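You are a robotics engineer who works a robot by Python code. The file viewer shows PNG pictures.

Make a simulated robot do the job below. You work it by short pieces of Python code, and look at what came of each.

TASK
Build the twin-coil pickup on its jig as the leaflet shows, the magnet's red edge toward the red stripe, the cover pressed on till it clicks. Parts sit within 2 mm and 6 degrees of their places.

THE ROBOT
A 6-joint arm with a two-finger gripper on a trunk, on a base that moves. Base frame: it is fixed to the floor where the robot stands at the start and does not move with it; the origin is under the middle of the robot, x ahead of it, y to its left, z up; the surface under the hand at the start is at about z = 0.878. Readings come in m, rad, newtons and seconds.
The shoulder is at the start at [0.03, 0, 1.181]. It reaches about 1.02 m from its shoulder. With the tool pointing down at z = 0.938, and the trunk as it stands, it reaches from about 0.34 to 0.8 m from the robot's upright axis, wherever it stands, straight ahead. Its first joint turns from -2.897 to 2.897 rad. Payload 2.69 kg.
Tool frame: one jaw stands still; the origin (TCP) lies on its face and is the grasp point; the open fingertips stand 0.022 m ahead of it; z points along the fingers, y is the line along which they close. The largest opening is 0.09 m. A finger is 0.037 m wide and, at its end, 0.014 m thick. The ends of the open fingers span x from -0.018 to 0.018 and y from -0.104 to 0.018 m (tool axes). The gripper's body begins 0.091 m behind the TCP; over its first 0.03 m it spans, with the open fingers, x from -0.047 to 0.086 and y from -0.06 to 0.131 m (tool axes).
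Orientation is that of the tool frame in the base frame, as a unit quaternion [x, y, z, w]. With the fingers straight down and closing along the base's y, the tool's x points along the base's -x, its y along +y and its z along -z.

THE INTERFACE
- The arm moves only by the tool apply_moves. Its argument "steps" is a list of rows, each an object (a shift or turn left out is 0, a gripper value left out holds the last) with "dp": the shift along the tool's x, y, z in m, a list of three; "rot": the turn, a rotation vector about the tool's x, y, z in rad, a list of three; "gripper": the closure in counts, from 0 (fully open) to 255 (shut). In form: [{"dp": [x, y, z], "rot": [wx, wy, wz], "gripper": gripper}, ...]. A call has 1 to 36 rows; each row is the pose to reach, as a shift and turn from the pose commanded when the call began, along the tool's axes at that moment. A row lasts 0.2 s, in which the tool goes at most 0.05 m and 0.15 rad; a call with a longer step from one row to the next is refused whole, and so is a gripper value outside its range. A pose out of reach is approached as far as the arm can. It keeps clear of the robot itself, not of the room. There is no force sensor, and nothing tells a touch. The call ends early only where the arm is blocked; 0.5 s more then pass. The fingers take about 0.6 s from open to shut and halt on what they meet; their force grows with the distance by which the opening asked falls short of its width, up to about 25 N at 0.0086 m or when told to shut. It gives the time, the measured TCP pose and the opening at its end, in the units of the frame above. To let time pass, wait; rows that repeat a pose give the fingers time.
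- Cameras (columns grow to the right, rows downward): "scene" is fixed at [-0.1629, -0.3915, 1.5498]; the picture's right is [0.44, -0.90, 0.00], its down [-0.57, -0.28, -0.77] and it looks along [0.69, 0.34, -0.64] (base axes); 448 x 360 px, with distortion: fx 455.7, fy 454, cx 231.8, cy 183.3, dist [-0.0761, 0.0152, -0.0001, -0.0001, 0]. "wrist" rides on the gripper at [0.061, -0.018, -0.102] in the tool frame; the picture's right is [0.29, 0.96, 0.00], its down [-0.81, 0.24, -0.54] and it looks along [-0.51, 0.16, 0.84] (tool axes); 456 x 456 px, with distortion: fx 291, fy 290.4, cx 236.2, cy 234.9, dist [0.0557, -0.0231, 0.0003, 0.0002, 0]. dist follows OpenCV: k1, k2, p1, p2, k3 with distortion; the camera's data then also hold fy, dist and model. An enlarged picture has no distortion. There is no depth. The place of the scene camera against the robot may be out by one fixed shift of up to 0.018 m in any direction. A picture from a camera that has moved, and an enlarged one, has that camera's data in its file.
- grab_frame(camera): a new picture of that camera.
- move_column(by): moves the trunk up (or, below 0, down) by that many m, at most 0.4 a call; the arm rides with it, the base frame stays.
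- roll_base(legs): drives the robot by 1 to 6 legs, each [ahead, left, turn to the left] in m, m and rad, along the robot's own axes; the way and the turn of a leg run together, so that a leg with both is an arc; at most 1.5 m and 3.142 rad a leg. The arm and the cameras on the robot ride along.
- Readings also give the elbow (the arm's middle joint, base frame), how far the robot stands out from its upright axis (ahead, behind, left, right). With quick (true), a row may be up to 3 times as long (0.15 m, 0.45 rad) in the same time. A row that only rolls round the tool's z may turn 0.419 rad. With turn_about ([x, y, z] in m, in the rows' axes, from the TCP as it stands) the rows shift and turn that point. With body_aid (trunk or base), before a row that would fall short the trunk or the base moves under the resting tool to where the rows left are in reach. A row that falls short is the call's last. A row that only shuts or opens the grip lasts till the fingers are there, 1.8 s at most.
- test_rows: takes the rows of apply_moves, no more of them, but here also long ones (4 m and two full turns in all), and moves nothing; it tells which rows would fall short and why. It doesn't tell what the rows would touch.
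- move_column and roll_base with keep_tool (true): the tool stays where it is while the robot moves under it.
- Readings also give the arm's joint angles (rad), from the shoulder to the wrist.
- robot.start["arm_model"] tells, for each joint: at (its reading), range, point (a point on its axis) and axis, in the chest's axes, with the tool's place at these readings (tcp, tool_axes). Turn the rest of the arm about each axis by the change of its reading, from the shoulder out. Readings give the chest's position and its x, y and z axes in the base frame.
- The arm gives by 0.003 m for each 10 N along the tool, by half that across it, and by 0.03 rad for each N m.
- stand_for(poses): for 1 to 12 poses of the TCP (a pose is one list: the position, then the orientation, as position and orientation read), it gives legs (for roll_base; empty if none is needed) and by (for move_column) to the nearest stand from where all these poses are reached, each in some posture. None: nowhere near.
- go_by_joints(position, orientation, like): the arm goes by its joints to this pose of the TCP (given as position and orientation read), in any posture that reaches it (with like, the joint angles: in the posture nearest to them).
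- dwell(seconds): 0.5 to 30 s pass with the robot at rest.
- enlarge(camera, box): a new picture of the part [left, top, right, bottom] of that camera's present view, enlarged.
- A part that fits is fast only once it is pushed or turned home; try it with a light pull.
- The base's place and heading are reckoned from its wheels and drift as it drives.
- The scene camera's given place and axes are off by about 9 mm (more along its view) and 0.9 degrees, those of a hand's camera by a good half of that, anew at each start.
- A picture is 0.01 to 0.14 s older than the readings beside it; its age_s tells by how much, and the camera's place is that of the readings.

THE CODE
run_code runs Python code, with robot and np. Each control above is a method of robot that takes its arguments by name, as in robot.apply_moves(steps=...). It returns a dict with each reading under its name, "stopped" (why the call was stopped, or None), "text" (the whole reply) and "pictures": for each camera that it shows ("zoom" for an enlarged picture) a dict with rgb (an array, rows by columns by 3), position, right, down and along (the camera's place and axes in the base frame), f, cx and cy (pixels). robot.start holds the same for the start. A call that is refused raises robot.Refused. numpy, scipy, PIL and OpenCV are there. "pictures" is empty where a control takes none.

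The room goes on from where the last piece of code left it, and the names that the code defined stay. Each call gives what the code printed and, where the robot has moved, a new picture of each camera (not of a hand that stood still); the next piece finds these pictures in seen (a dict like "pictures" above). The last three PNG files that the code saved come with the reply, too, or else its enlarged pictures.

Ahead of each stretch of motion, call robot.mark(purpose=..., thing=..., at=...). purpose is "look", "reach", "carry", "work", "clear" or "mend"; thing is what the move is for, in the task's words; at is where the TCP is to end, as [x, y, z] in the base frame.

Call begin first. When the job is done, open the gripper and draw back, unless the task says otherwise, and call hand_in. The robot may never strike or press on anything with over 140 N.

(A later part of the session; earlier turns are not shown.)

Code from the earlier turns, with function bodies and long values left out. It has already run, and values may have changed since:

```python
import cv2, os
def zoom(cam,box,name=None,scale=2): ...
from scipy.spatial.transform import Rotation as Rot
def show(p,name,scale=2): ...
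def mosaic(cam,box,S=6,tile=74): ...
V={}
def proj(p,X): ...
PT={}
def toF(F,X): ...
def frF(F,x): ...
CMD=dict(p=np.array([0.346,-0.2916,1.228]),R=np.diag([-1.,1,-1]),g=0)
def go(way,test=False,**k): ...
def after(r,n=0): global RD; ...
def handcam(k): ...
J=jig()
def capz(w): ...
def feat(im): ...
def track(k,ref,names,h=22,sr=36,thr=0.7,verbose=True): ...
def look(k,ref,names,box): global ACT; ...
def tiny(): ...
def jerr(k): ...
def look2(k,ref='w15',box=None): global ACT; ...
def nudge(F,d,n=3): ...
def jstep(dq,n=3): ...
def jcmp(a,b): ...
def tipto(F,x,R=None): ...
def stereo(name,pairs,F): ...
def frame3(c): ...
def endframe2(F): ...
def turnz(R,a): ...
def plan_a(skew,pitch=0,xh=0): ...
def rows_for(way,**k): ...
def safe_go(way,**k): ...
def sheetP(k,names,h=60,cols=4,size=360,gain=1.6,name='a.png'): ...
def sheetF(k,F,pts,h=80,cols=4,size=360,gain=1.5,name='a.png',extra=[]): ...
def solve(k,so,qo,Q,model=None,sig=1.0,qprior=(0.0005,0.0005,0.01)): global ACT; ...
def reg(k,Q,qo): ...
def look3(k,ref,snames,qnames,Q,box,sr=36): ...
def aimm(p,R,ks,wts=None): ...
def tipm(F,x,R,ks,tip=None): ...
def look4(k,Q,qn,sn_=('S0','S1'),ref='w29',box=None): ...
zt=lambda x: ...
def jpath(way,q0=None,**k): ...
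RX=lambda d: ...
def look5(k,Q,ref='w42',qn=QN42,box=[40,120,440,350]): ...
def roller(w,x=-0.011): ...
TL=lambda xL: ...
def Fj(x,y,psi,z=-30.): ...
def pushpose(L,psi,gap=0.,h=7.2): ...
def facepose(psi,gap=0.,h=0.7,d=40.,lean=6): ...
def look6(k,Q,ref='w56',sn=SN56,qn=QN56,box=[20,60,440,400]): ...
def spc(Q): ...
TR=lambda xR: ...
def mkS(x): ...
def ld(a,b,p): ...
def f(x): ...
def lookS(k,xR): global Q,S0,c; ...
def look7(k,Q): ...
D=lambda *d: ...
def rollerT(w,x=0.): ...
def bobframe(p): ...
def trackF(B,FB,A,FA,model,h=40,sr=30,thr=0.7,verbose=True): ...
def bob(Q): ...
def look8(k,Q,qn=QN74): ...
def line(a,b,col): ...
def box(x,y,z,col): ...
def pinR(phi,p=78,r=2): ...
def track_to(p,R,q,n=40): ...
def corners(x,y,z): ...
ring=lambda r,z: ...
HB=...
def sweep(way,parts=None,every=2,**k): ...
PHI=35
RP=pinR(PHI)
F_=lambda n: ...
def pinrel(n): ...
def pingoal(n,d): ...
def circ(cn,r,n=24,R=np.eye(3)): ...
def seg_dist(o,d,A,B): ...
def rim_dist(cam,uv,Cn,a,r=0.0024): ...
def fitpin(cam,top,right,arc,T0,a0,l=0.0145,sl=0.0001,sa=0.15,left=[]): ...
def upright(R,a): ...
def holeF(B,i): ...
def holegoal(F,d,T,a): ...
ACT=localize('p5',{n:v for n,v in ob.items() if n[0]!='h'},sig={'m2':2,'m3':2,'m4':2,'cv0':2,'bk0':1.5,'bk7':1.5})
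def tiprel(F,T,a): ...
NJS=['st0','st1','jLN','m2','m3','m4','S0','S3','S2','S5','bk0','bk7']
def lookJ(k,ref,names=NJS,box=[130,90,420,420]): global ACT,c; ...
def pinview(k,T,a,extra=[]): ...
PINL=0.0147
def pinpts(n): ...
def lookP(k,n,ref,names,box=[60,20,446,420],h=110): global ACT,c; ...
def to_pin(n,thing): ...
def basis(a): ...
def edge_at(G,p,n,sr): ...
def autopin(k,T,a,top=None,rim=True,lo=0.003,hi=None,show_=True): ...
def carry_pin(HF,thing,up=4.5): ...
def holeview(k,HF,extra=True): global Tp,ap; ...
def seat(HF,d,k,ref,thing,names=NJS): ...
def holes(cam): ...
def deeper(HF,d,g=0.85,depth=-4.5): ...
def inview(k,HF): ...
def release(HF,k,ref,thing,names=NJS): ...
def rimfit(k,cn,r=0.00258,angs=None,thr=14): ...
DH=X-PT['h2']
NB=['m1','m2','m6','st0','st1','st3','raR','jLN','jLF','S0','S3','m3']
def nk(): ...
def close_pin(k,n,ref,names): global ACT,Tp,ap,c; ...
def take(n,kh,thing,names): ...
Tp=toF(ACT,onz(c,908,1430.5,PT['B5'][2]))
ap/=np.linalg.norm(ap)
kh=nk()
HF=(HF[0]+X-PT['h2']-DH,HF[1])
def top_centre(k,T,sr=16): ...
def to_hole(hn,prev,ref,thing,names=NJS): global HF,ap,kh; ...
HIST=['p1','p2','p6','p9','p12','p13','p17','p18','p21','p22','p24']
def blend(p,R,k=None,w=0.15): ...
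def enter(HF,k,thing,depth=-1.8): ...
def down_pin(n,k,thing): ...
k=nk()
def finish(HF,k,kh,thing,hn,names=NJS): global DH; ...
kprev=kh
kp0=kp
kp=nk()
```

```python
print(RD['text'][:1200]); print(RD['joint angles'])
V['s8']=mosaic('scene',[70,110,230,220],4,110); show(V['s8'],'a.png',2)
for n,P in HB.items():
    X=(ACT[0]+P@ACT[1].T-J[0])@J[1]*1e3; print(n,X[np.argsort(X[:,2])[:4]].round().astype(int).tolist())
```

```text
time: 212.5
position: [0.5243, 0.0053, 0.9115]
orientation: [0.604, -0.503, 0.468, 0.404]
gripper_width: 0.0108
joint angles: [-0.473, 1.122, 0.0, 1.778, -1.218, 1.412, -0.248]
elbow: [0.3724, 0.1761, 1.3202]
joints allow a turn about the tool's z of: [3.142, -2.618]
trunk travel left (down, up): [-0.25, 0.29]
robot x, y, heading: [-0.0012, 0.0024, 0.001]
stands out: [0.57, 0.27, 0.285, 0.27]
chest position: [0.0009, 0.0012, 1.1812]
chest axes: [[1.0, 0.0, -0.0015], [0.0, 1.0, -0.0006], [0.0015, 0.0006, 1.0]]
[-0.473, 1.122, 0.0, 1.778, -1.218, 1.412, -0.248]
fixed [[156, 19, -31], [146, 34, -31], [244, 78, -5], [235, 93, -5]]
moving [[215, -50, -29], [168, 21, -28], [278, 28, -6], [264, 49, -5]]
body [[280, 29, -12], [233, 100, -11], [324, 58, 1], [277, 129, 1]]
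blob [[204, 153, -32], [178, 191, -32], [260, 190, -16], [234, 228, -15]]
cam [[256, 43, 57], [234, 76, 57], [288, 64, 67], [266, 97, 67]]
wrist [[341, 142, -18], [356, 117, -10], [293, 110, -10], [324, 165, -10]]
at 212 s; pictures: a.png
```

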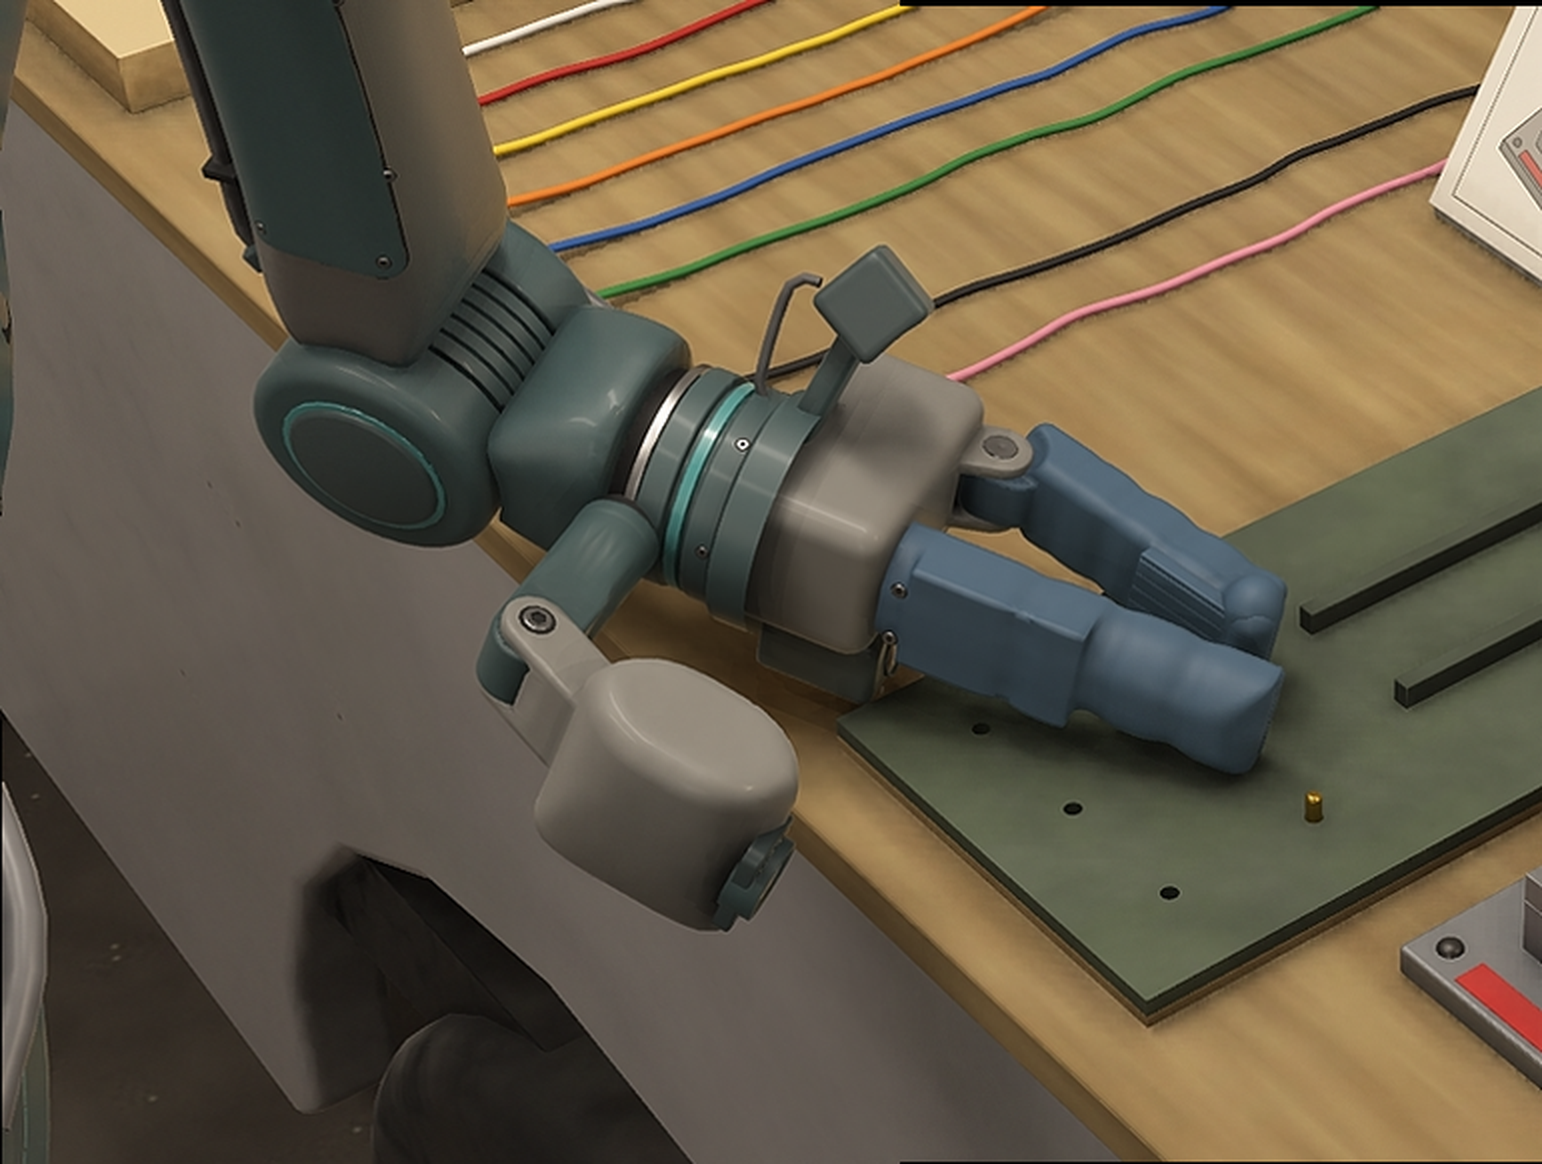

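```python
HIST=[h for h in HIST if h not in ('p31','p32','p33')]
RP0=RP; RP=pinR(PHI,74,4)
way=[(*blend(*pingoal('B1',[0.2,1.0,1.5])),None,0.002),(*blend(*pingoal('B1',[0.2,0.2,-0.6])),None,0.001)]
robot.mark(purpose='mend',thing='brass pin',at=[float(x) for x in way[-1][0]])
go(way,w=0.04)
k=nk(); d=lookP(k,'B1',kp,NB)
zoom('scene',[145,160,215,200],'b.png',2)
```

```text
rows 6 t 214.1 stopped None pos [0.5248, 0.0051, 0.9088] pos-cmd mm [-0.4  1.7  0.8] rot mrad [0.9 1.9 0.8] width 0.0108
loc [-0.18 -1.81 -0.19  0.17 -0.97 -0.6 ] res {'m1': 0.5, 'm2': 0.6, 'm6': 0.4, 'st0': 0.2, 'st1': 0.6, 'st3': 0.9, 'jLN': 0.4, 'jLF': 0.9, 'S0': 0.4, 'S3': 0.6, 'm3': 0.7}
p34 hand-cmd mm [-1.13 -0.09  0.82] mrad [-1.3 -0.8 -3.5]
pinch point from pin top: back 0.56, to fixed side 0.76, up -0.62 turn deg [ 0.05  0.01 -0.09]
at 214 s; pictures: scene, wrist, a.png, b.png
```

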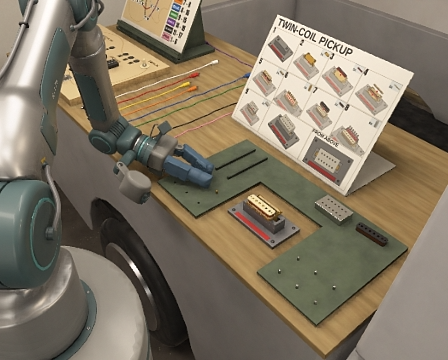

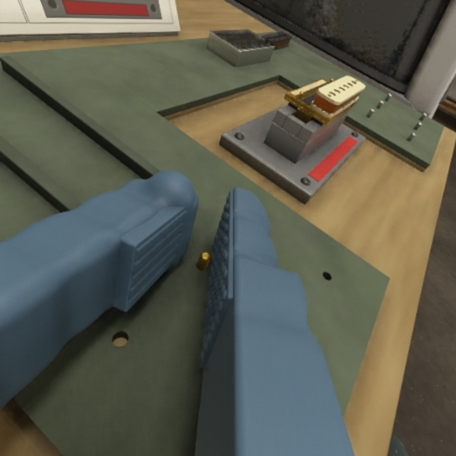

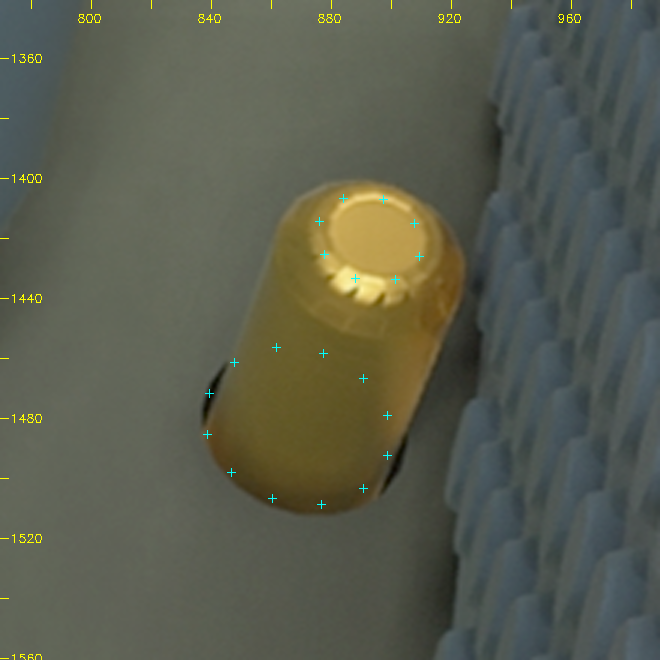

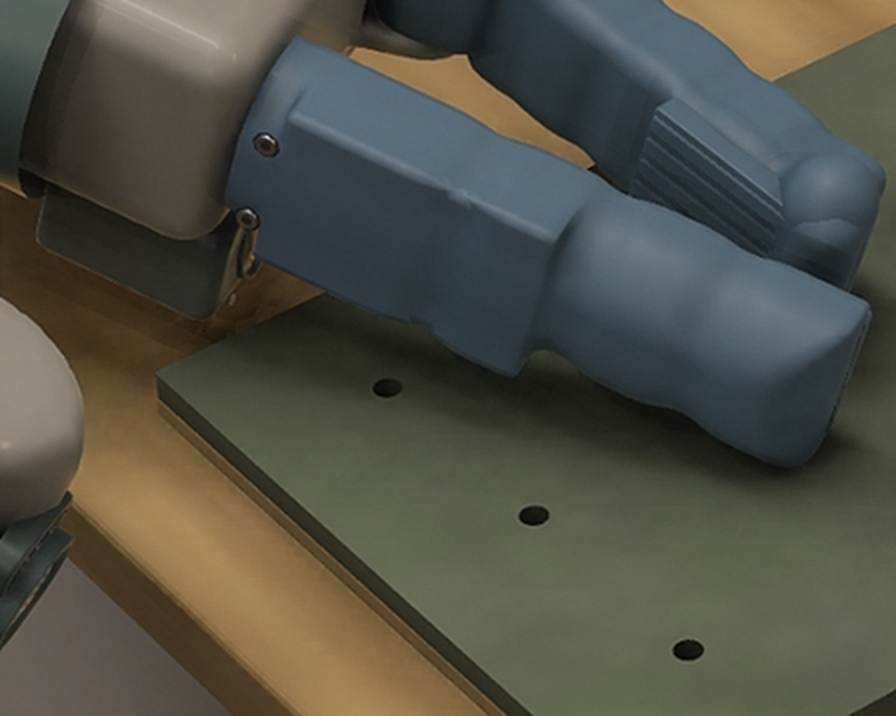

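```python
HIST.append(k); dnH=RP.T@np.array([0,0,-1.])
close_pin(nk(),'B1',k,NB)
```

```text
rows 1 t 214.9 stopped None pos [0.5252, 0.0046, 0.9087] pos-cmd mm [0.  1.2 0.7] rot mrad [-1.6  4.6 -4.9] width 0.0042
p35 hand-cmd mm [-0.45 -0.59  0.75] mrad [-2.8 -0.1 -3.4]
pinch point from pin top: back -0.07, to fixed side 0.20, up -0.70 turn deg [ 0.11  0.08 -0.08]
pin res [ 0.2  0.1  0.2  0.2  0.1  0.1  0.1 -0.1 -0.4 -0.  -0. ] top [-10.8   -1.76   2.54] tilt side -1.4 along -0.0 deg
at 215 s; pictures: scene, wrist, a.png
```

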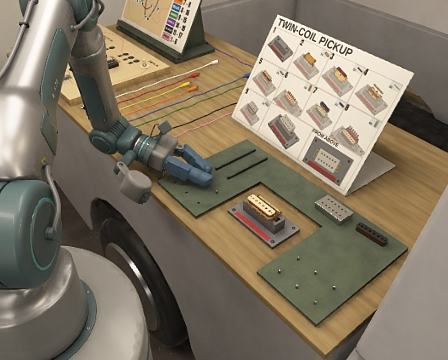

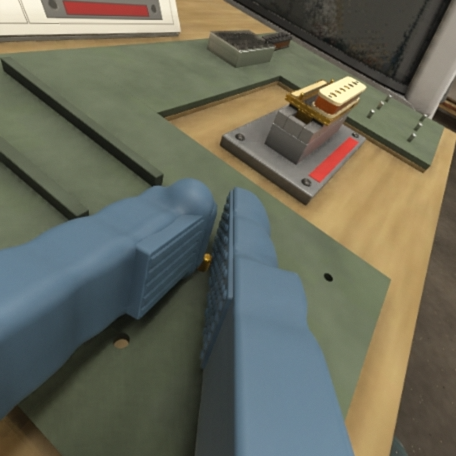

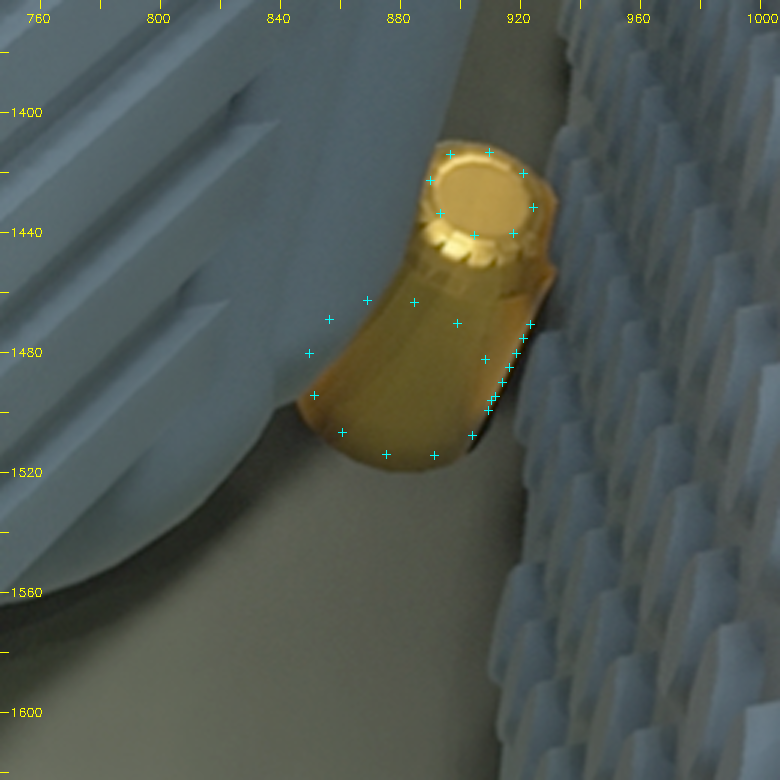

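```python
SIDE=-0.035
def to_hole(hn,prev,ref,thing,names=NJS):
    global HF,ap,kh
    ap=dnH+[0,0.5*((ap-dnH)[1]+SIDE),0]; ap/=np.linalg.norm(ap)
    HF=(PT[hn]+DH,HF[1]); carry_pin(HF,thing,up=3.8)
    kh=nk(); lookJ(kh,ref,names)
    if prev:
        X,e=rimfit(kh,PT[prev]+DH); dd=X-PT[prev]-DH; print('last hole',(dd@J[1]*1e3).round(2),round(e,2))
        if e<0.08 and np.linalg.norm(dd)<0.0006: HF=(HF[0]+dd,HF[1])
    return holeview(kh,HF)
d=to_hole('h5','h4',kprev,'brass pin',NJS+['m5','st3'])
```

```text
rows 14 t 218.3 stopped None pos [0.4654, -0.1716, 0.9619] pos-cmd mm [ 0.1  0.1 -1.5] rot mrad [-3.3  3.8  3.6] width 0.0042
p36 hand-cmd mm [-0.36 -1.39 -0.07] mrad [-1.5  2.9 -0.2]
last hole [0.18 0.   0.  ] 0.04
pin res [ 4.   0.7  1.3  0.3  0.5  0.2  0.2  0.1 -0.2  0.6  0.1 -0.3  0.1  0.1  0.1 -0.3 -0.1 -0.1] top [-10.79  -1.46   2.56] tilt side -4.0 along -1.1 deg
pin tip from hole: back -0.95 side -0.13 up 2.88; tilt back 1.0 side -2.1 deg
at 218 s; pictures: scene, wrist, a.png
```

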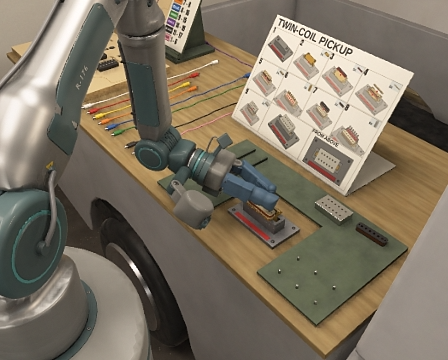

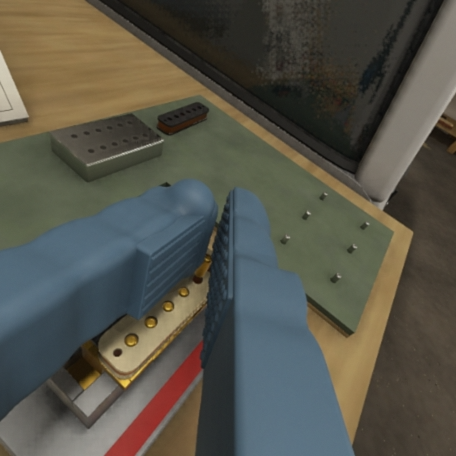

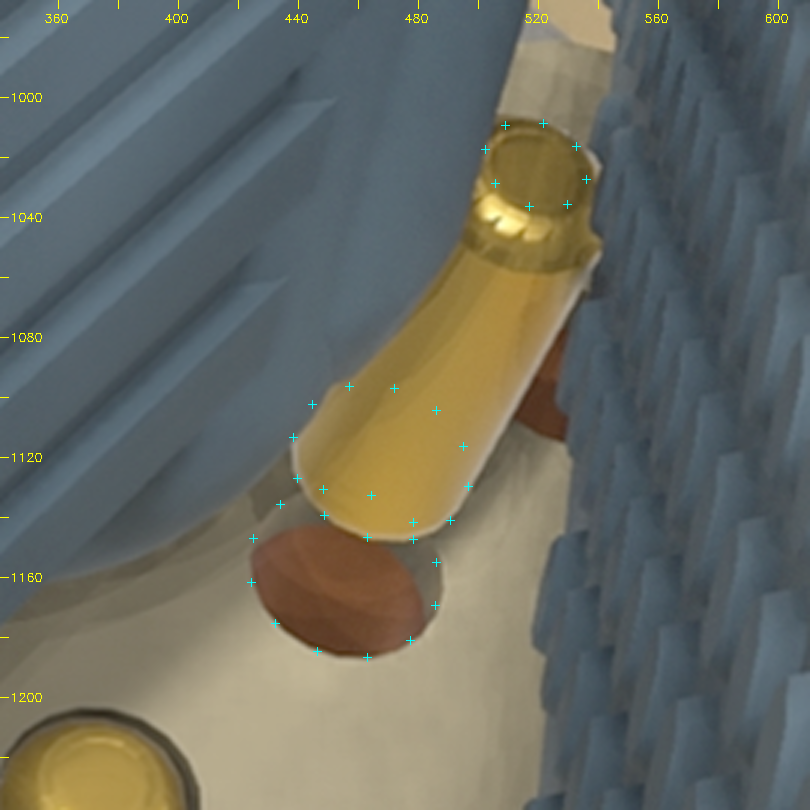

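```python
def enter(HF,k,thing,depth=-1.8,w=0.35):
    way=[(*blend(*holegoal(HF,[0,0,1.2],Tp,ap),k,w),None,0.0015),(*blend(*holegoal(HF,[0,0,depth],Tp,ap),k,w),None,0.0015)]
    robot.mark(purpose='carry',thing=thing,at=[float(x) for x in way[-1][0]]); go(way)
HIST=HIST[-8:]
enter(HF,kh,'brass pin')
k=nk(); lookJ(k,kh); d=tiprel(HF,Tp,ap); inview(k,HF)
```

```text
rows 5 t 219.6 stopped None pos [0.4654, -0.1696, 0.9581] pos-cmd mm [-0.7  1.1 -0. ] rot mrad [-3.3  1.2  3.2] width 0.0042
p37 hand-cmd mm [-1.02  0.4   0.44] mrad [-2.8  0.6 -0.3]
pin tip from hole: back 1.26 side 0.17 up -1.93; tilt back -0.1 side 0.0 deg
at 220 s; pictures: scene, wrist, a.png
```

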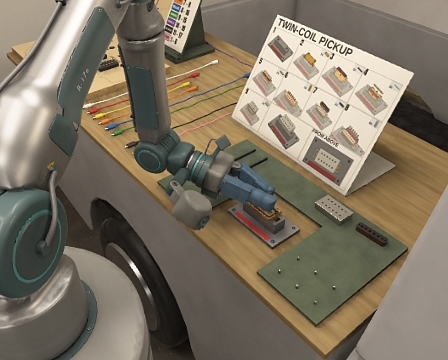

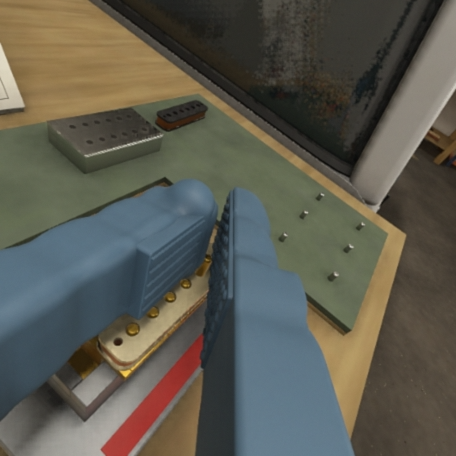

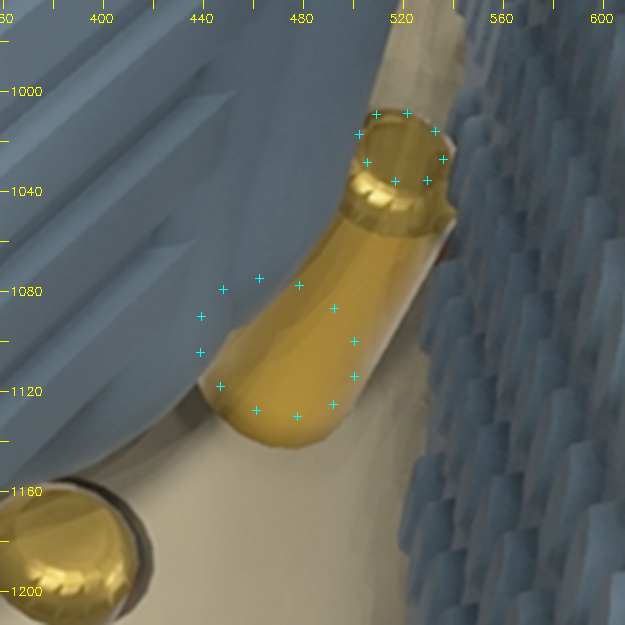

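```python
def finish(HF,k,kh,thing,hn,names=NJS,depth=-4.1):
    global DH
    HIST.append(k); d=toF(HF,frF(ACT,Tp+ap*PINL))*1e3
    way=[(*blend(*holegoal(HF,[0.25*d[0],0.25*d[1],depth],Tp,ap),k,0.15),None,0.0015)]
    if np.hypot(*d[:2])>0.6 and d[2]>-1.5: way.insert(0,(way[0][0]+[0,0,(-depth-0.4+d[2])/1e3*0.8],way[0][1],None,0.001))
    go(way); k1=nk(); lookJ(k1,kh,names); d=tiprel(HF,Tp,ap); HIST.append(k1)
    u0=proj(handcam(k1),Tp); A=V[k]['rgb']; B=V[k1]['rgb']; ua=np.round(proj(handcam(k),Tp)).astype(int); ub=np.round(u0).astype(int)
    cc=cv2.matchTemplate(B[ub[1]-50:ub[1]+50,ub[0]-40:ub[0]+40],A[ua[1]-18:ua[1]+26,ua[0]-14:ua[0]+18],cv2.TM_CCOEFF_NORMED); j,i=np.unravel_index(cc.argmax(),cc.shape); slip=(int(i-26),int(j-32)); print('slip px',slip,round(float(cc.max()),2))
    if d[2]>-2.8 or np.hypot(*slip)>8: inview(k1,HF); return False
    k2=nk(); release(HF,k2,kh,thing,names)
    X,e=rimfit(k2,HF[0]+HF[1]@np.array([0.6*d[0],0.6*d[1],0])/1e3); DH=X-PT[hn]; print('hole now',(DH@J[1]*1e3).round(2),round(e,2)); return True
finish(HF,k,kh,'brass pin','h5')
```

```text
rows 2 t 220.1 stopped None pos [0.4655, -0.1683, 0.9565] pos-cmd mm [-0.7  2.5  0.9] rot mrad [-2.3  1.2  2. ] width 0.0042
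p38 hand-cmd mm [-1.02  0.33  1.07] mrad [-2.5 -0.9 -0.4]
pin tip from hole: back 1.05 side 0.11 up -3.88; tilt back -0.1 side 0.0 deg
slip px (0, 0) 0.99
rows 1 t 220.7 stopped None pos [0.4656, -0.1686, 0.9564] pos-cmd mm [-0.6  2.2  0.8] rot mrad [-2.7  1.3 -0. ] width 0.0108
p39 hand-cmd mm [-1.04  0.37  0.83] mrad [-2.8  0.2 -0.5]
hole now [ 1.62 -0.17  0.  ] 0.04
at 221 s; pictures: scene, wrist, a.png
```

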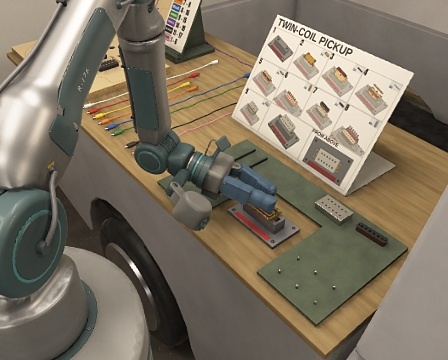

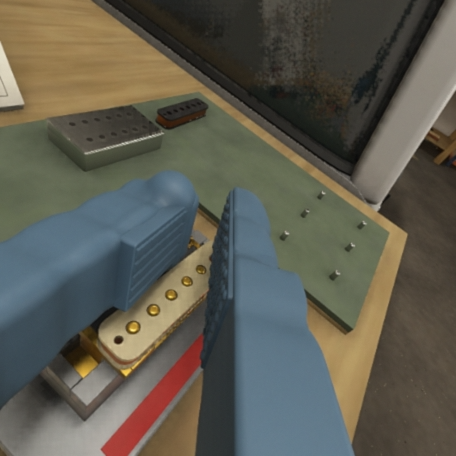

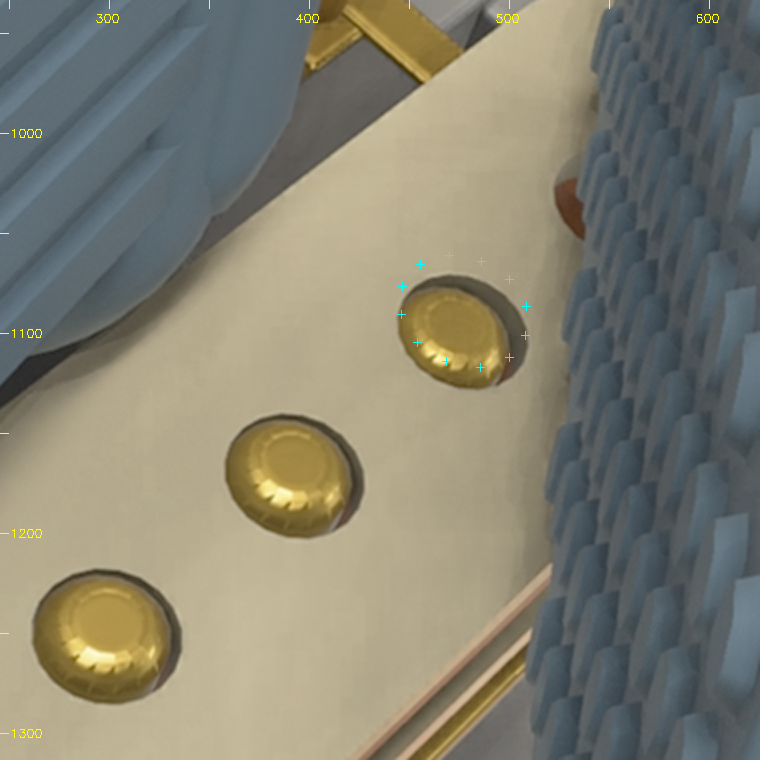

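```python
UP=-0.65
def down_pin(n,k,thing):
    way=[(*blend(*pingoal(n,[0.2,1.1,1.8]),k),None,0.003),(*blend(*pingoal(n,[0.2,0.05,UP]),k),None,0.0015)]
    robot.mark(purpose='reach',thing=thing,at=[float(x) for x in way[-1][0]]); go(way)
def take(n,kh,thing,names):
    down_pin(n,kh,thing); k=nk(); d=lookP(k,n,kh,names)
    for t in range(2):
        if Rot.from_matrix(ACT[1]@CMD['R'].T).magnitude()>0.014: print('wrist is bent: something touches'); return False
        HIST.append(k)
        if abs(d[0])<1.1 and -0.75<d[1]<0.75 and d[2]<-0.1: close_pin(nk(),n,k,names); return True
        if t==1: return False
        go([(*blend(*pingoal(n,[0.2,0.05,UP]),k,0.4),None,0.001)]); k=nk(); d=lookP(k,n,kh,names)
kprev=kh
to_pin('B2','brass pin')
kp=nk(); d=lookP(kp,'B2','p34',NB)
```

```text
rows 10 t 223.6 stopped None pos [0.5049, -0.0369, 0.916] pos-cmd mm [-0.1  1.2  1.5] rot mrad [-3.9 -1.2  3.9] width 0.0108
loc [-0.5  -0.3  -0.01 -0.13 -2.33 -0.28] res {'m1': 0.2, 'm2': 1.4, 'm6': 0.6, 'st0': 0.6, 'st1': 0.5, 'st3': 1.2, 'jLN': 0.5, 'jLF': 0.7, 'S0': 1.2, 'S3': 0.6, 'm3': 5.2}
p40 hand-cmd mm [-0.26  0.27  0.85] mrad [-3.1 -4.9 -1.5]
pinch point from pin top: back 0.50, to fixed side 1.68, up 5.97 turn deg [-0.19  0.16  0.  ]
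at 224 s; pictures: scene, wrist, a.png
```

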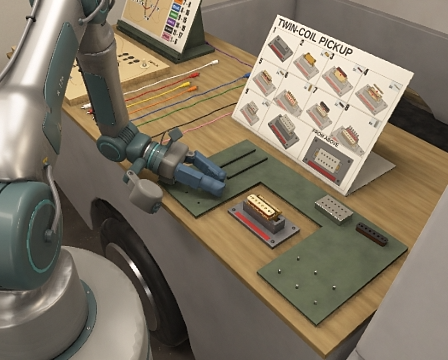

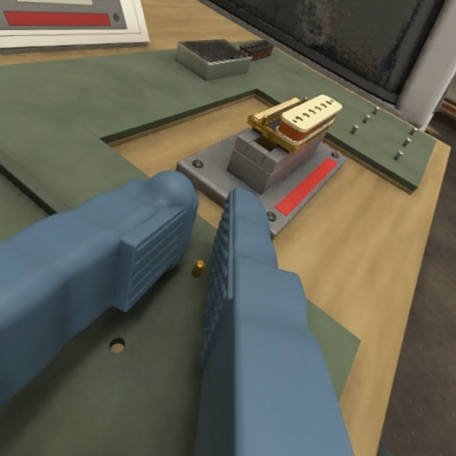

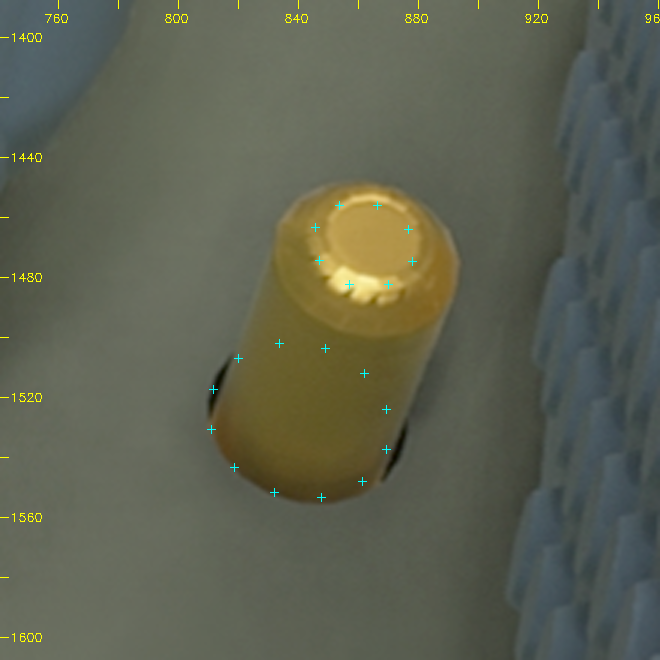

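```python
ok=take('B2',kp,'brass pin',NB)
print(ok)
```

```text
rows 4 t 224.5 stopped None pos [0.5071, -0.0359, 0.9087] pos-cmd mm [-0.1  1.7  0.8] rot mrad [-4.2 -1.7  3.9] width 0.0108
loc [-0.43 -1.66  2.59  1.74  0.11 -0.94] res {'m1': 0.5, 'm2': 0.7, 'm6': 0.2, 'st0': 0.1, 'st1': 0.3, 'st3': 0.6, 'jLN': 0.1, 'jLF': 0.2, 'S0': 0.8, 'S3': 0.6, 'm3': 1.4}
p41 hand-cmd mm [-0.17 -0.15  1.36] mrad [-5.1 -6.2 -1.6]
pinch point from pin top: back 0.17, to fixed side -0.58, up -0.16 turn deg [-0.21  0.26 -0.01]
rows 1 t 225.4 stopped None pos [0.5073, -0.037, 0.909] pos-cmd mm [0.1 0.6 1.1] rot mrad [ 0.5  4.2 -0.4] width 0.0042
p42 hand-cmd mm [-0.09 -0.71  0.91] mrad [ 1.4 -0.  -2.1]
pinch point from pin top: back -0.31, to fixed side -0.49, up -0.62 turn deg [ 0.06 -0.17 -0.04]
pin res [-0.  -0.  -0.1 -0.1 -0.  -0.   0.2 -0.  -0.   0.  -0. ] top [-11.    -1.82   2.09] tilt side 0.6 along -0.0 deg
True
at 225 s; pictures: scene, wrist, a.png
```

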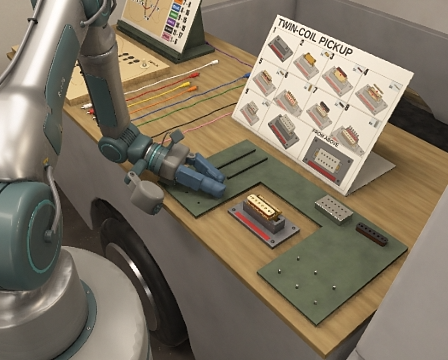

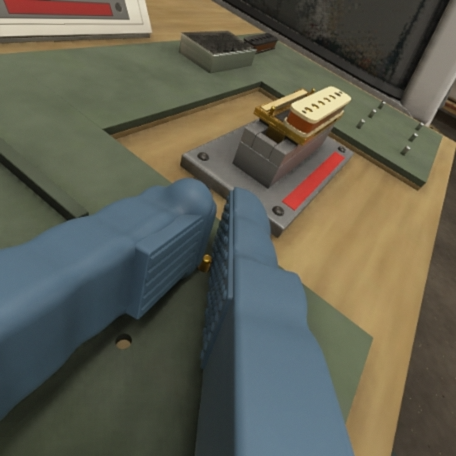

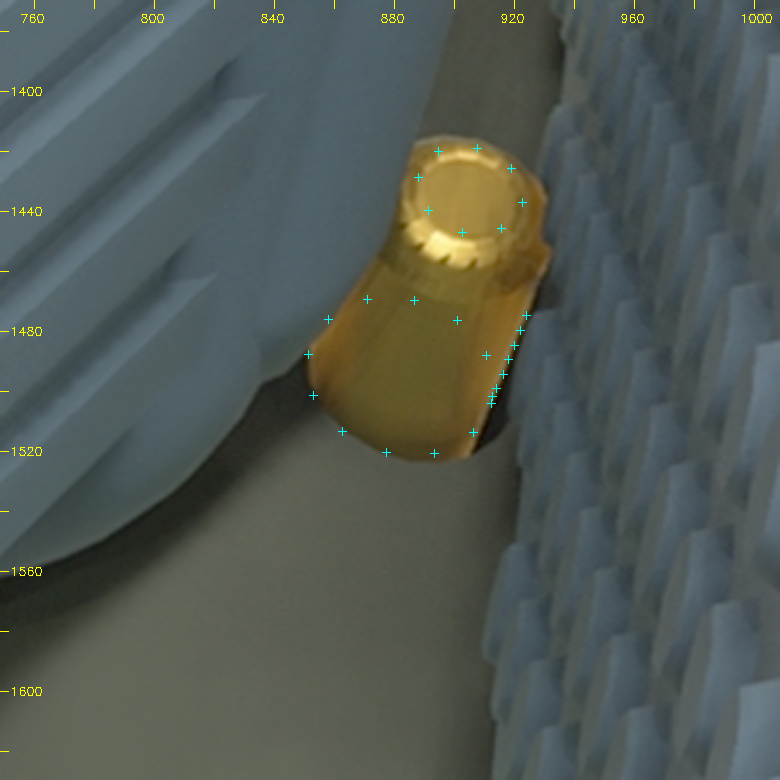

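```python
print(kprev)
d=to_hole('h6','h5',kprev,'brass pin',NJS+['m5','st3'])
print(d)
```

```text
p36
rows 12 t 228.9 stopped None pos [0.4622, -0.1789, 0.9629] pos-cmd mm [ 1.1  1.1 -0.5] rot mrad [ 0.2 -0.  -6.4] width 0.0042
p43 hand-cmd mm [-0.15 -0.22 -0.24] mrad [-0.3 -1.2 -6.3]
last hole [0.04 0.08 0.  ] 0.04
pin res [ 5.8  0.7  0.9  0.5  0.5  0.3  0.3  0.1 -0.1  0.3  0.3  0.3 -0.2 -0.3 -0.  -0.4 -0.1  0.3] top [-10.99  -1.39   2.15] tilt side -4.4 along 3.0 deg
pin tip from hole: back -0.85 side -1.11 up 2.69; tilt back -3.0 side -3.3 deg
[-0.8523 -1.1096  2.689 ]
at 229 s; pictures: scene, wrist, a.png
```

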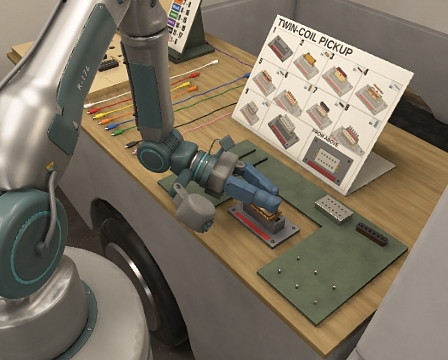

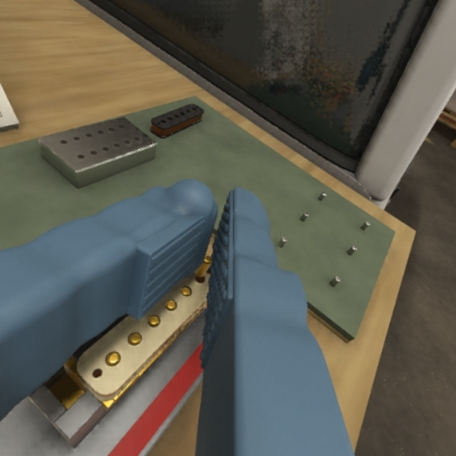

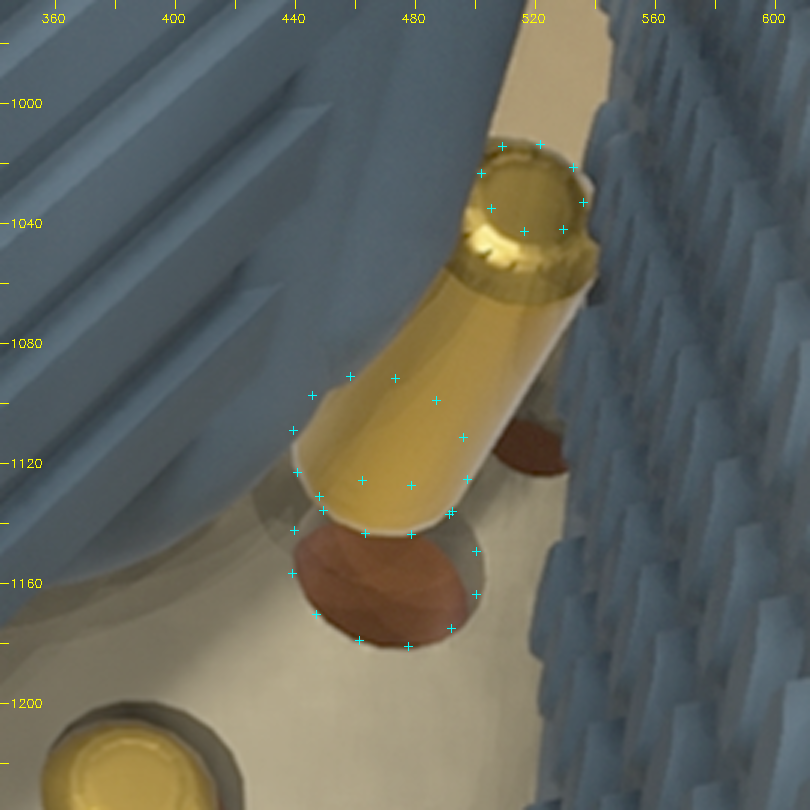

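```python
enter(HF,kh,'brass pin'); k=nk(); lookJ(k,kh); d=tiprel(HF,Tp,ap); inview(k,HF)
```

```text
rows 5 t 230.2 stopped None pos [0.4625, -0.1793, 0.9576] pos-cmd mm [ 0.5  1.  -0.6] rot mrad [0.9 0.4 0.8] width 0.0042
p44 hand-cmd mm [-0.71 -0.03 -0.73] mrad [-0.6 -3.   0.3]
pin tip from hole: back 0.31 side 0.06 up -3.06; tilt back 0.0 side -0.1 deg
at 230 s; pictures: scene, wrist, a.png
```

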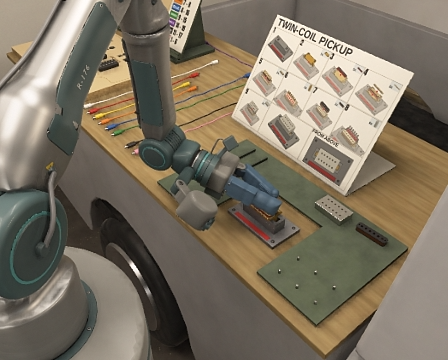

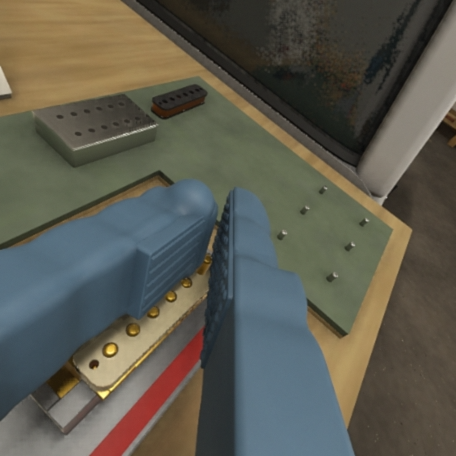

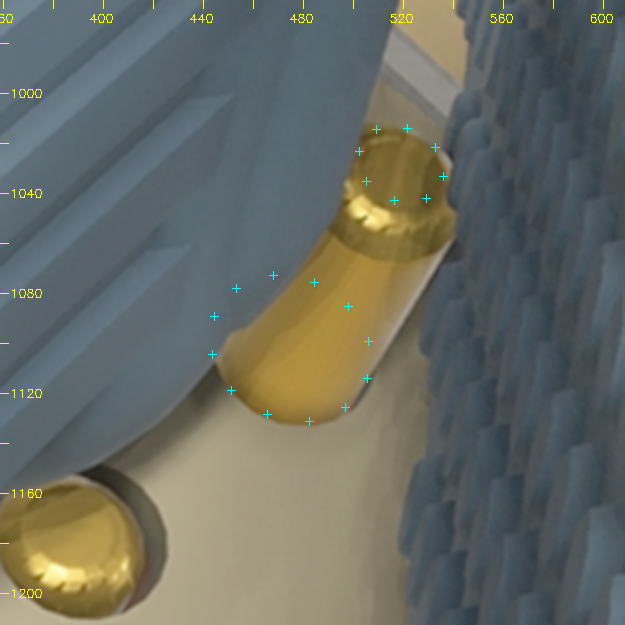

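```python
finish(HF,k,kh,'brass pin','h6')
```

```text
rows 2 t 230.8 stopped None pos [0.4618, -0.1787, 0.9546] pos-cmd mm [-0.4  1.5 -1.1] rot mrad [-0.2 -3.5  5.2] width 0.0042
p45 hand-cmd mm [-0.88 -0.11 -0.01] mrad [-0.3 -4.2  2.3]
pin tip from hole: back 0.31 side 0.03 up -4.79; tilt back 0.0 side -0.1 deg
slip px (0, 0) 1.0
rows 1 t 231.4 stopped None pos [0.462, -0.179, 0.9545] pos-cmd mm [-0.2  1.2 -1.2] rot mrad [-1.  -2.7  6.5] width 0.0108
p46 hand-cmd mm [-1.04 -0.26 -0.39] mrad [-1.  -2.9  2.3]
hole now [1.59 0.08 0.  ] 0.04
at 231 s; pictures: scene, wrist, a.png
```

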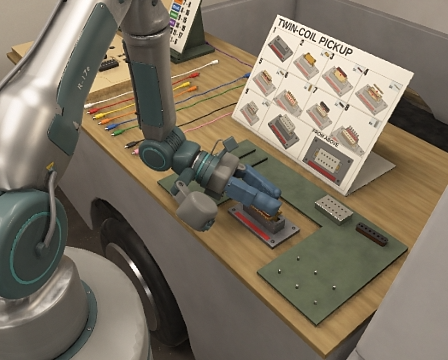

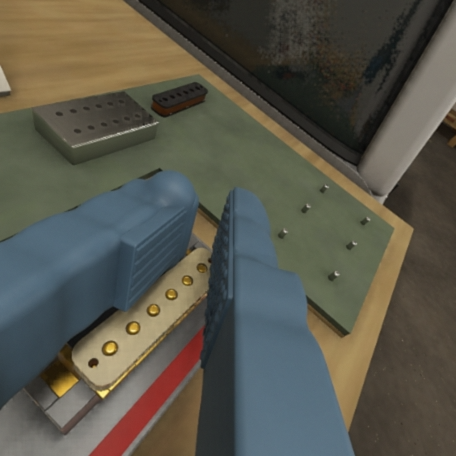

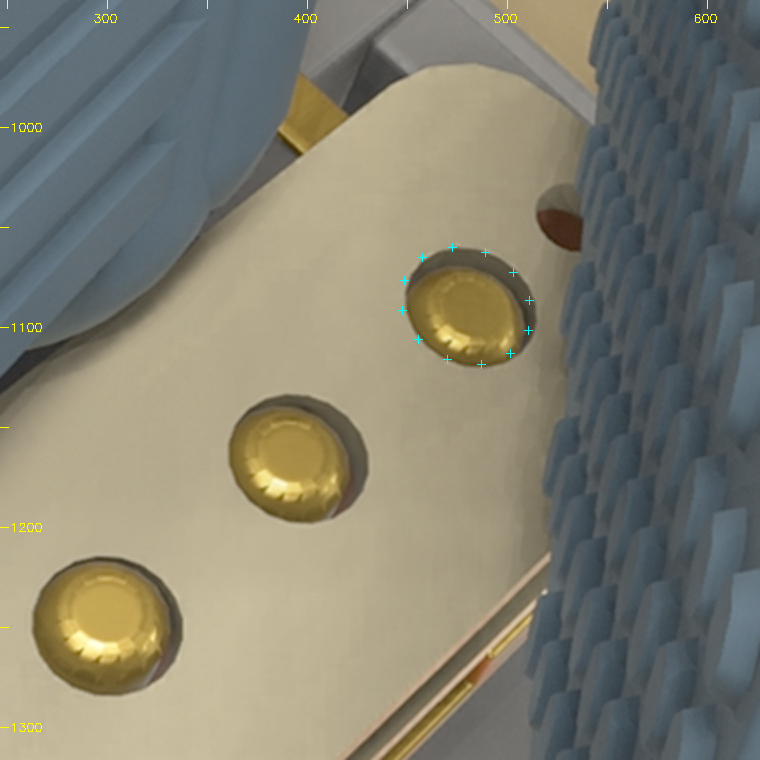

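```python
print({n:tuple((toF(J,p)*1e3).round(1)) for n,p in PT.items()}.__repr__().replace('np.float64',''))
```

```text
{'bk0': ((-145.7), (-133.5), (-19.2)), 'bk1': ((-151.9), (-134.0), (-19.2)), 'bk2': ((-161.7), (-134.6), (-19.2)), 'bk3': ((-171.5), (-135.2), (-19.2)), 'bk4': ((-181.3), (-135.9), (-19.2)), 'bk5': ((-191.0), (-136.5), (-19.2)), 'bk6': ((-200.8), (-137.2), (-19.2)), 'bk7': ((-207.1), (-137.6), (-19.2)), 'cr0': ((-134.4), (-54.7), (-18.8)), 'cr1': ((-140.5), (-56.4), (-18.8)), 'cr2': ((-149.9), (-59.1), (-18.8)), 'cr3': ((-159.3), (-61.7), (-18.8)), 'cr4': ((-168.7), (-64.4), (-18.8)), 'cr5': ((-178.1), (-67.1), (-18.8)), 'cr6': ((-187.5), (-69.8), (-18.8)), 'cr7': ((-193.6), (-71.5), (-18.8)), 'cv0': ((-56.5), (-120.1), (-13.7)), 'cv1': ((-66.3), (-119.8), (-13.7)), 'cv10': ((-96.3), (-137.2), (-13.7)), 'cv11': ((-106.0), (-136.8), (-13.7)), 'cv2': ((-76.0), (-119.4), (-13.7)), 'cv3': ((-85.8), (-119.1), (-13.7)), 'cv4': ((-95.6), (-118.8), (-13.7)), 'cv5': ((-105.4), (-118.5), (-13.7)), 'cv6': ((-57.1), (-138.5), (-13.7)), 'cv7': ((-66.9), (-138.2), (-13.7)), 'cv8': ((-76.7), (-137.8), (-13.7)), 'cv9': ((-86.5), (-137.5), (-13.7)), 'm0': ((244.8), (104.4), (-30.0)), 'm1': ((94.7), (104.7), (-30.0)), 'm2': ((-95.0), (104.7), (-30.0)), 'm3': ((-244.3), (104.9), (-30.0)), 'm4': ((-244.5), (-169.3), (-30.0)), 'm5': ((-94.9), (-79.7), (-30.0)), 'm6': ((94.9), (-80.1), (-30.0)), 'st0': ((50.1), (36.8), (-29.6)), 'st1': ((50.1), (26.9), (-29.6)), 'st2': ((-49.7), (26.8), (-29.7)), 'st3': ((-49.7), (36.9), (-29.6)), 'bLN': ((47.7), (14.8), (-29.4)), 'bRN': ((-47.7), (14.7), (-29.3)), 'fRF': ((-228.8), (-15.1), (-28.5)), 'fRN': ((-229.0), (-3.2), (-28.3)), 'gLF': ((-156.1), (-17.4), (-9.5)), 'gLN': ((-156.3), (1.0), (-9.3)), 'gRF': ((-217.7), (-18.2), (-9.3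)), 'gRN': ((-217.8), (0.2), (-9.5)), 'iRN': ((-32.0), (6.6), (-3.1)), 'jLF': ((47.8), (-15.0), (-3.1)), 'jLN': ((47.7), (14.7), (-3.1)), 'jRN': ((-47.6), (14.8), (-3.1)), 'kLF': ((43.1), (-6.4), (-3.2)), 'kLN': ((43.0), (6.2), (-3.1)), 'kRN': ((-42.9), (6.2), (-3.1)), 'pLF': ((-152.6), (-26.6), (-13.6)), 'pLN': ((-153.0), (10.3), (-13.6)), 'pRF': ((-221.1), (-27.5), (-13.6)), 'pRN': ((-221.5), (9.5), (-13.6)), 'tLF': ((31.8), (-14.6), (-0.0)), 'tLN': ((31.6), (14.7), (0.0)), 'tRN': ((-31.7), (14.8), (0.0)), 'gmLF': ((199.2), (-51.6), (-19.1)), 'gmLN': ((197.7), (-39.4), (-19.1)), 'gmLm': ((198.3), (-44.0), (-19.1)), 'gmRF': ((137.8), (-58.9), (-19.0)), 'gmRN': ((136.3), (-46.8), (-19.1)), 'gmRm': ((136.9), (-51.4), (-19.0)), 'raR': ((145.2), (-25.4), (-22.5)), 'raRb': ((145.7), (-25.6), (-30.0)), 'raRl': ((150.9), (-25.3), (-22.5)), 'aLF': ((163.8), (-101.2), (-15.2)), 'aLN': ((163.3), (-96.7), (-15.4)), 'aRF': ((103.4), (-108.1), (-26.9)), 'aRN': ((102.9), (-103.6), (-27.0)), 'aRNb': ((103.3), (-103.7), (-29.9)), 'cLF': ((127.2), (-131.1), (-26.9)), 'cLN': ((126.2), (-126.7), (-26.9)), 'cRF': ((66.5), (-143.8), (-26.9)), 'cRN': ((65.6), (-139.4), (-27.0)), 'cRNb': ((65.7), (-139.5), (-30.0)), 'iRF': ((-32.1), (-6.6), (-3.1)), 'jRF': ((-47.6), (-14.9), (-3.2)), 'kRF': ((-42.8), (-6.4), (-3.1)), 'tRF': ((-31.6), (-14.9), (-0.0)), 'B0': ((214.9), (24.7), (-21.8)), 'B1': ((170.0), (24.7), (-21.7)), 'B2': ((125.2), (24.8), (-21.7)), 'B3': ((215.0), (74.6), (-21.8)), 'B4': ((170.0), (74.6), (-21.8)), 'B5': ((125.2), (74.7), (-21.8)), 'S0': ((-124.6), (25.1), (-21.5)), 'S1': ((-169.6), (24.9), (-21.5)), 'S2': ((-214.6), (25.0), (-21.5)), 'S3': ((-124.6), (75.0), (-21.5)), 'S4': ((-169.6), (74.7), (-21.6)), 'S5': ((-214.5), (74.8), (-21.5)), 'eLN': ((31.3), (16.8), (3.8)), 'eRN':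 ((-31.5), (16.6), (3.9)), 'hLN': ((30.7), (8.4), (8.4)), 'hRN': ((-30.9), (8.5), (8.5)), 'qLN': ((34.3), (17.8), (3.8)), 'qRN': ((-34.6), (17.7), (4.2)), 'sLN': ((20.0), (16.8), (3.9)), 'uLNi': ((27.9), (5.9), (3.9)), 'uLNo': ((27.7), (11.1), (4.0)), 'uRNi': ((-28.0), (6.0), (4.0)), 'uRNo': ((-28.0), (11.2), (3.9)), 'qRF': ((-34.5), (-19.1), (6.9)), 'qLF': ((34.3), (-19.2), (6.5)), 'hRF': ((-30.8), (-9.8), (11.3)), 'hLF': ((30.7), (-9.9), (11.2)), '@eLF': ((31.3), (-17.2), (4.0)), '@uoLF': ((27.7), (-11.6), (4.0)), '@siLF': ((19.9), (-17.3), (4.0)), '@siRF': ((-20.2), (-17.4), (4.0)), '@eRF': ((-31.5), (-17.3), (4.0)), '@qRF': ((-34.6), (-18.4), (4.0)), '@uoRF': ((-28.0), (-11.7), (4.0)), '@qLN': ((34.2), (18.7), (4.0)), '@hLN': ((30.6), (9.4), (8.5)), '@uoLN': ((27.7), (12.0), (4.0)), '@soLN': ((19.9), (18.7), (4.0)), '@soRN': ((-20.3), (18.6), (4.0)), '@hRN': ((-30.9), (9.3), (8.5)), '@uoRN': ((-28.0), (12.0), (4.0)), 'a2LF': ((198.8), (-61.2), (-18.7)), 'a2LN': ((198.8), (-56.7), (-18.7)), 'a2RF': ((137.0), (-61.4), (-18.7)), 'a2RN': ((137.0), (-56.8), (-18.7)), '@qLF': ((34.3), (-18.3), (4.0)), 'c2LN': ((115.8), (-110.7), (-26.9)), 'c2LF': ((116.9), (-115.2), (-26.9)), 'c2RN': ((55.7), (-124.8), (-26.9)), 'c2RF': ((56.7), (-129.3), (-26.9)), 'c3RN': ((78.4), (-62.7), (-27.0)), 'c3RF': ((74.9), (-65.6), (-27.0)), 'c3RNb': ((78.4), (-62.7), (-30.0)), 'c3LN': ((118.5), (-109.7), (-27.0)), 'c3LF': ((115.0), (-112.7), (-27.0)), 'c3LNb': ((118.5), (-109.7), (-30.0)), '@uiLN': ((27.7), (6.9), (4.0)), '@siLN': ((19.9), (17.7), (4.0)), '@eLN': ((31.2), (17.6), (4.0)), '@hLF': ((30.6), (-8.9), (8.5)), '@uiLF': ((27.7), (-6.4), (4.0)), '@soLF': ((19.9), (-18.3), (4.0)), '@qRN': ((-34.6), (18.6), (4.0)), '@uiRN': ((-28.0), (6.8), (4.0)), '@siRN': ((-20.3), (17.6), (4.0)), '@eRN':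 ((-31.6), (17.5), (4.0)), '@hRF': ((-30.9), (-9.0), (8.5)), '@uiRF': ((-28.0), (-6.5), (4.0)), '@soRF': ((-20.2), (-18.3), (4.0)), 'h0': ((30.1), (9.6), (15.3)), 'h1': ((23.8), (9.6), (15.3)), 'h2': ((14.0), (9.6), (15.3)), 'h3': ((4.3), (9.6), (15.3)), 'h4': ((-5.5), (9.6), (15.3)), 'h5': ((-15.3), (9.6), (15.3)), 'h6': ((-25.1), (9.6), (15.3)), 'h7': ((-31.4), (9.6), (15.3))}
at 231 s; pictures: none, as the robot has not moved
```

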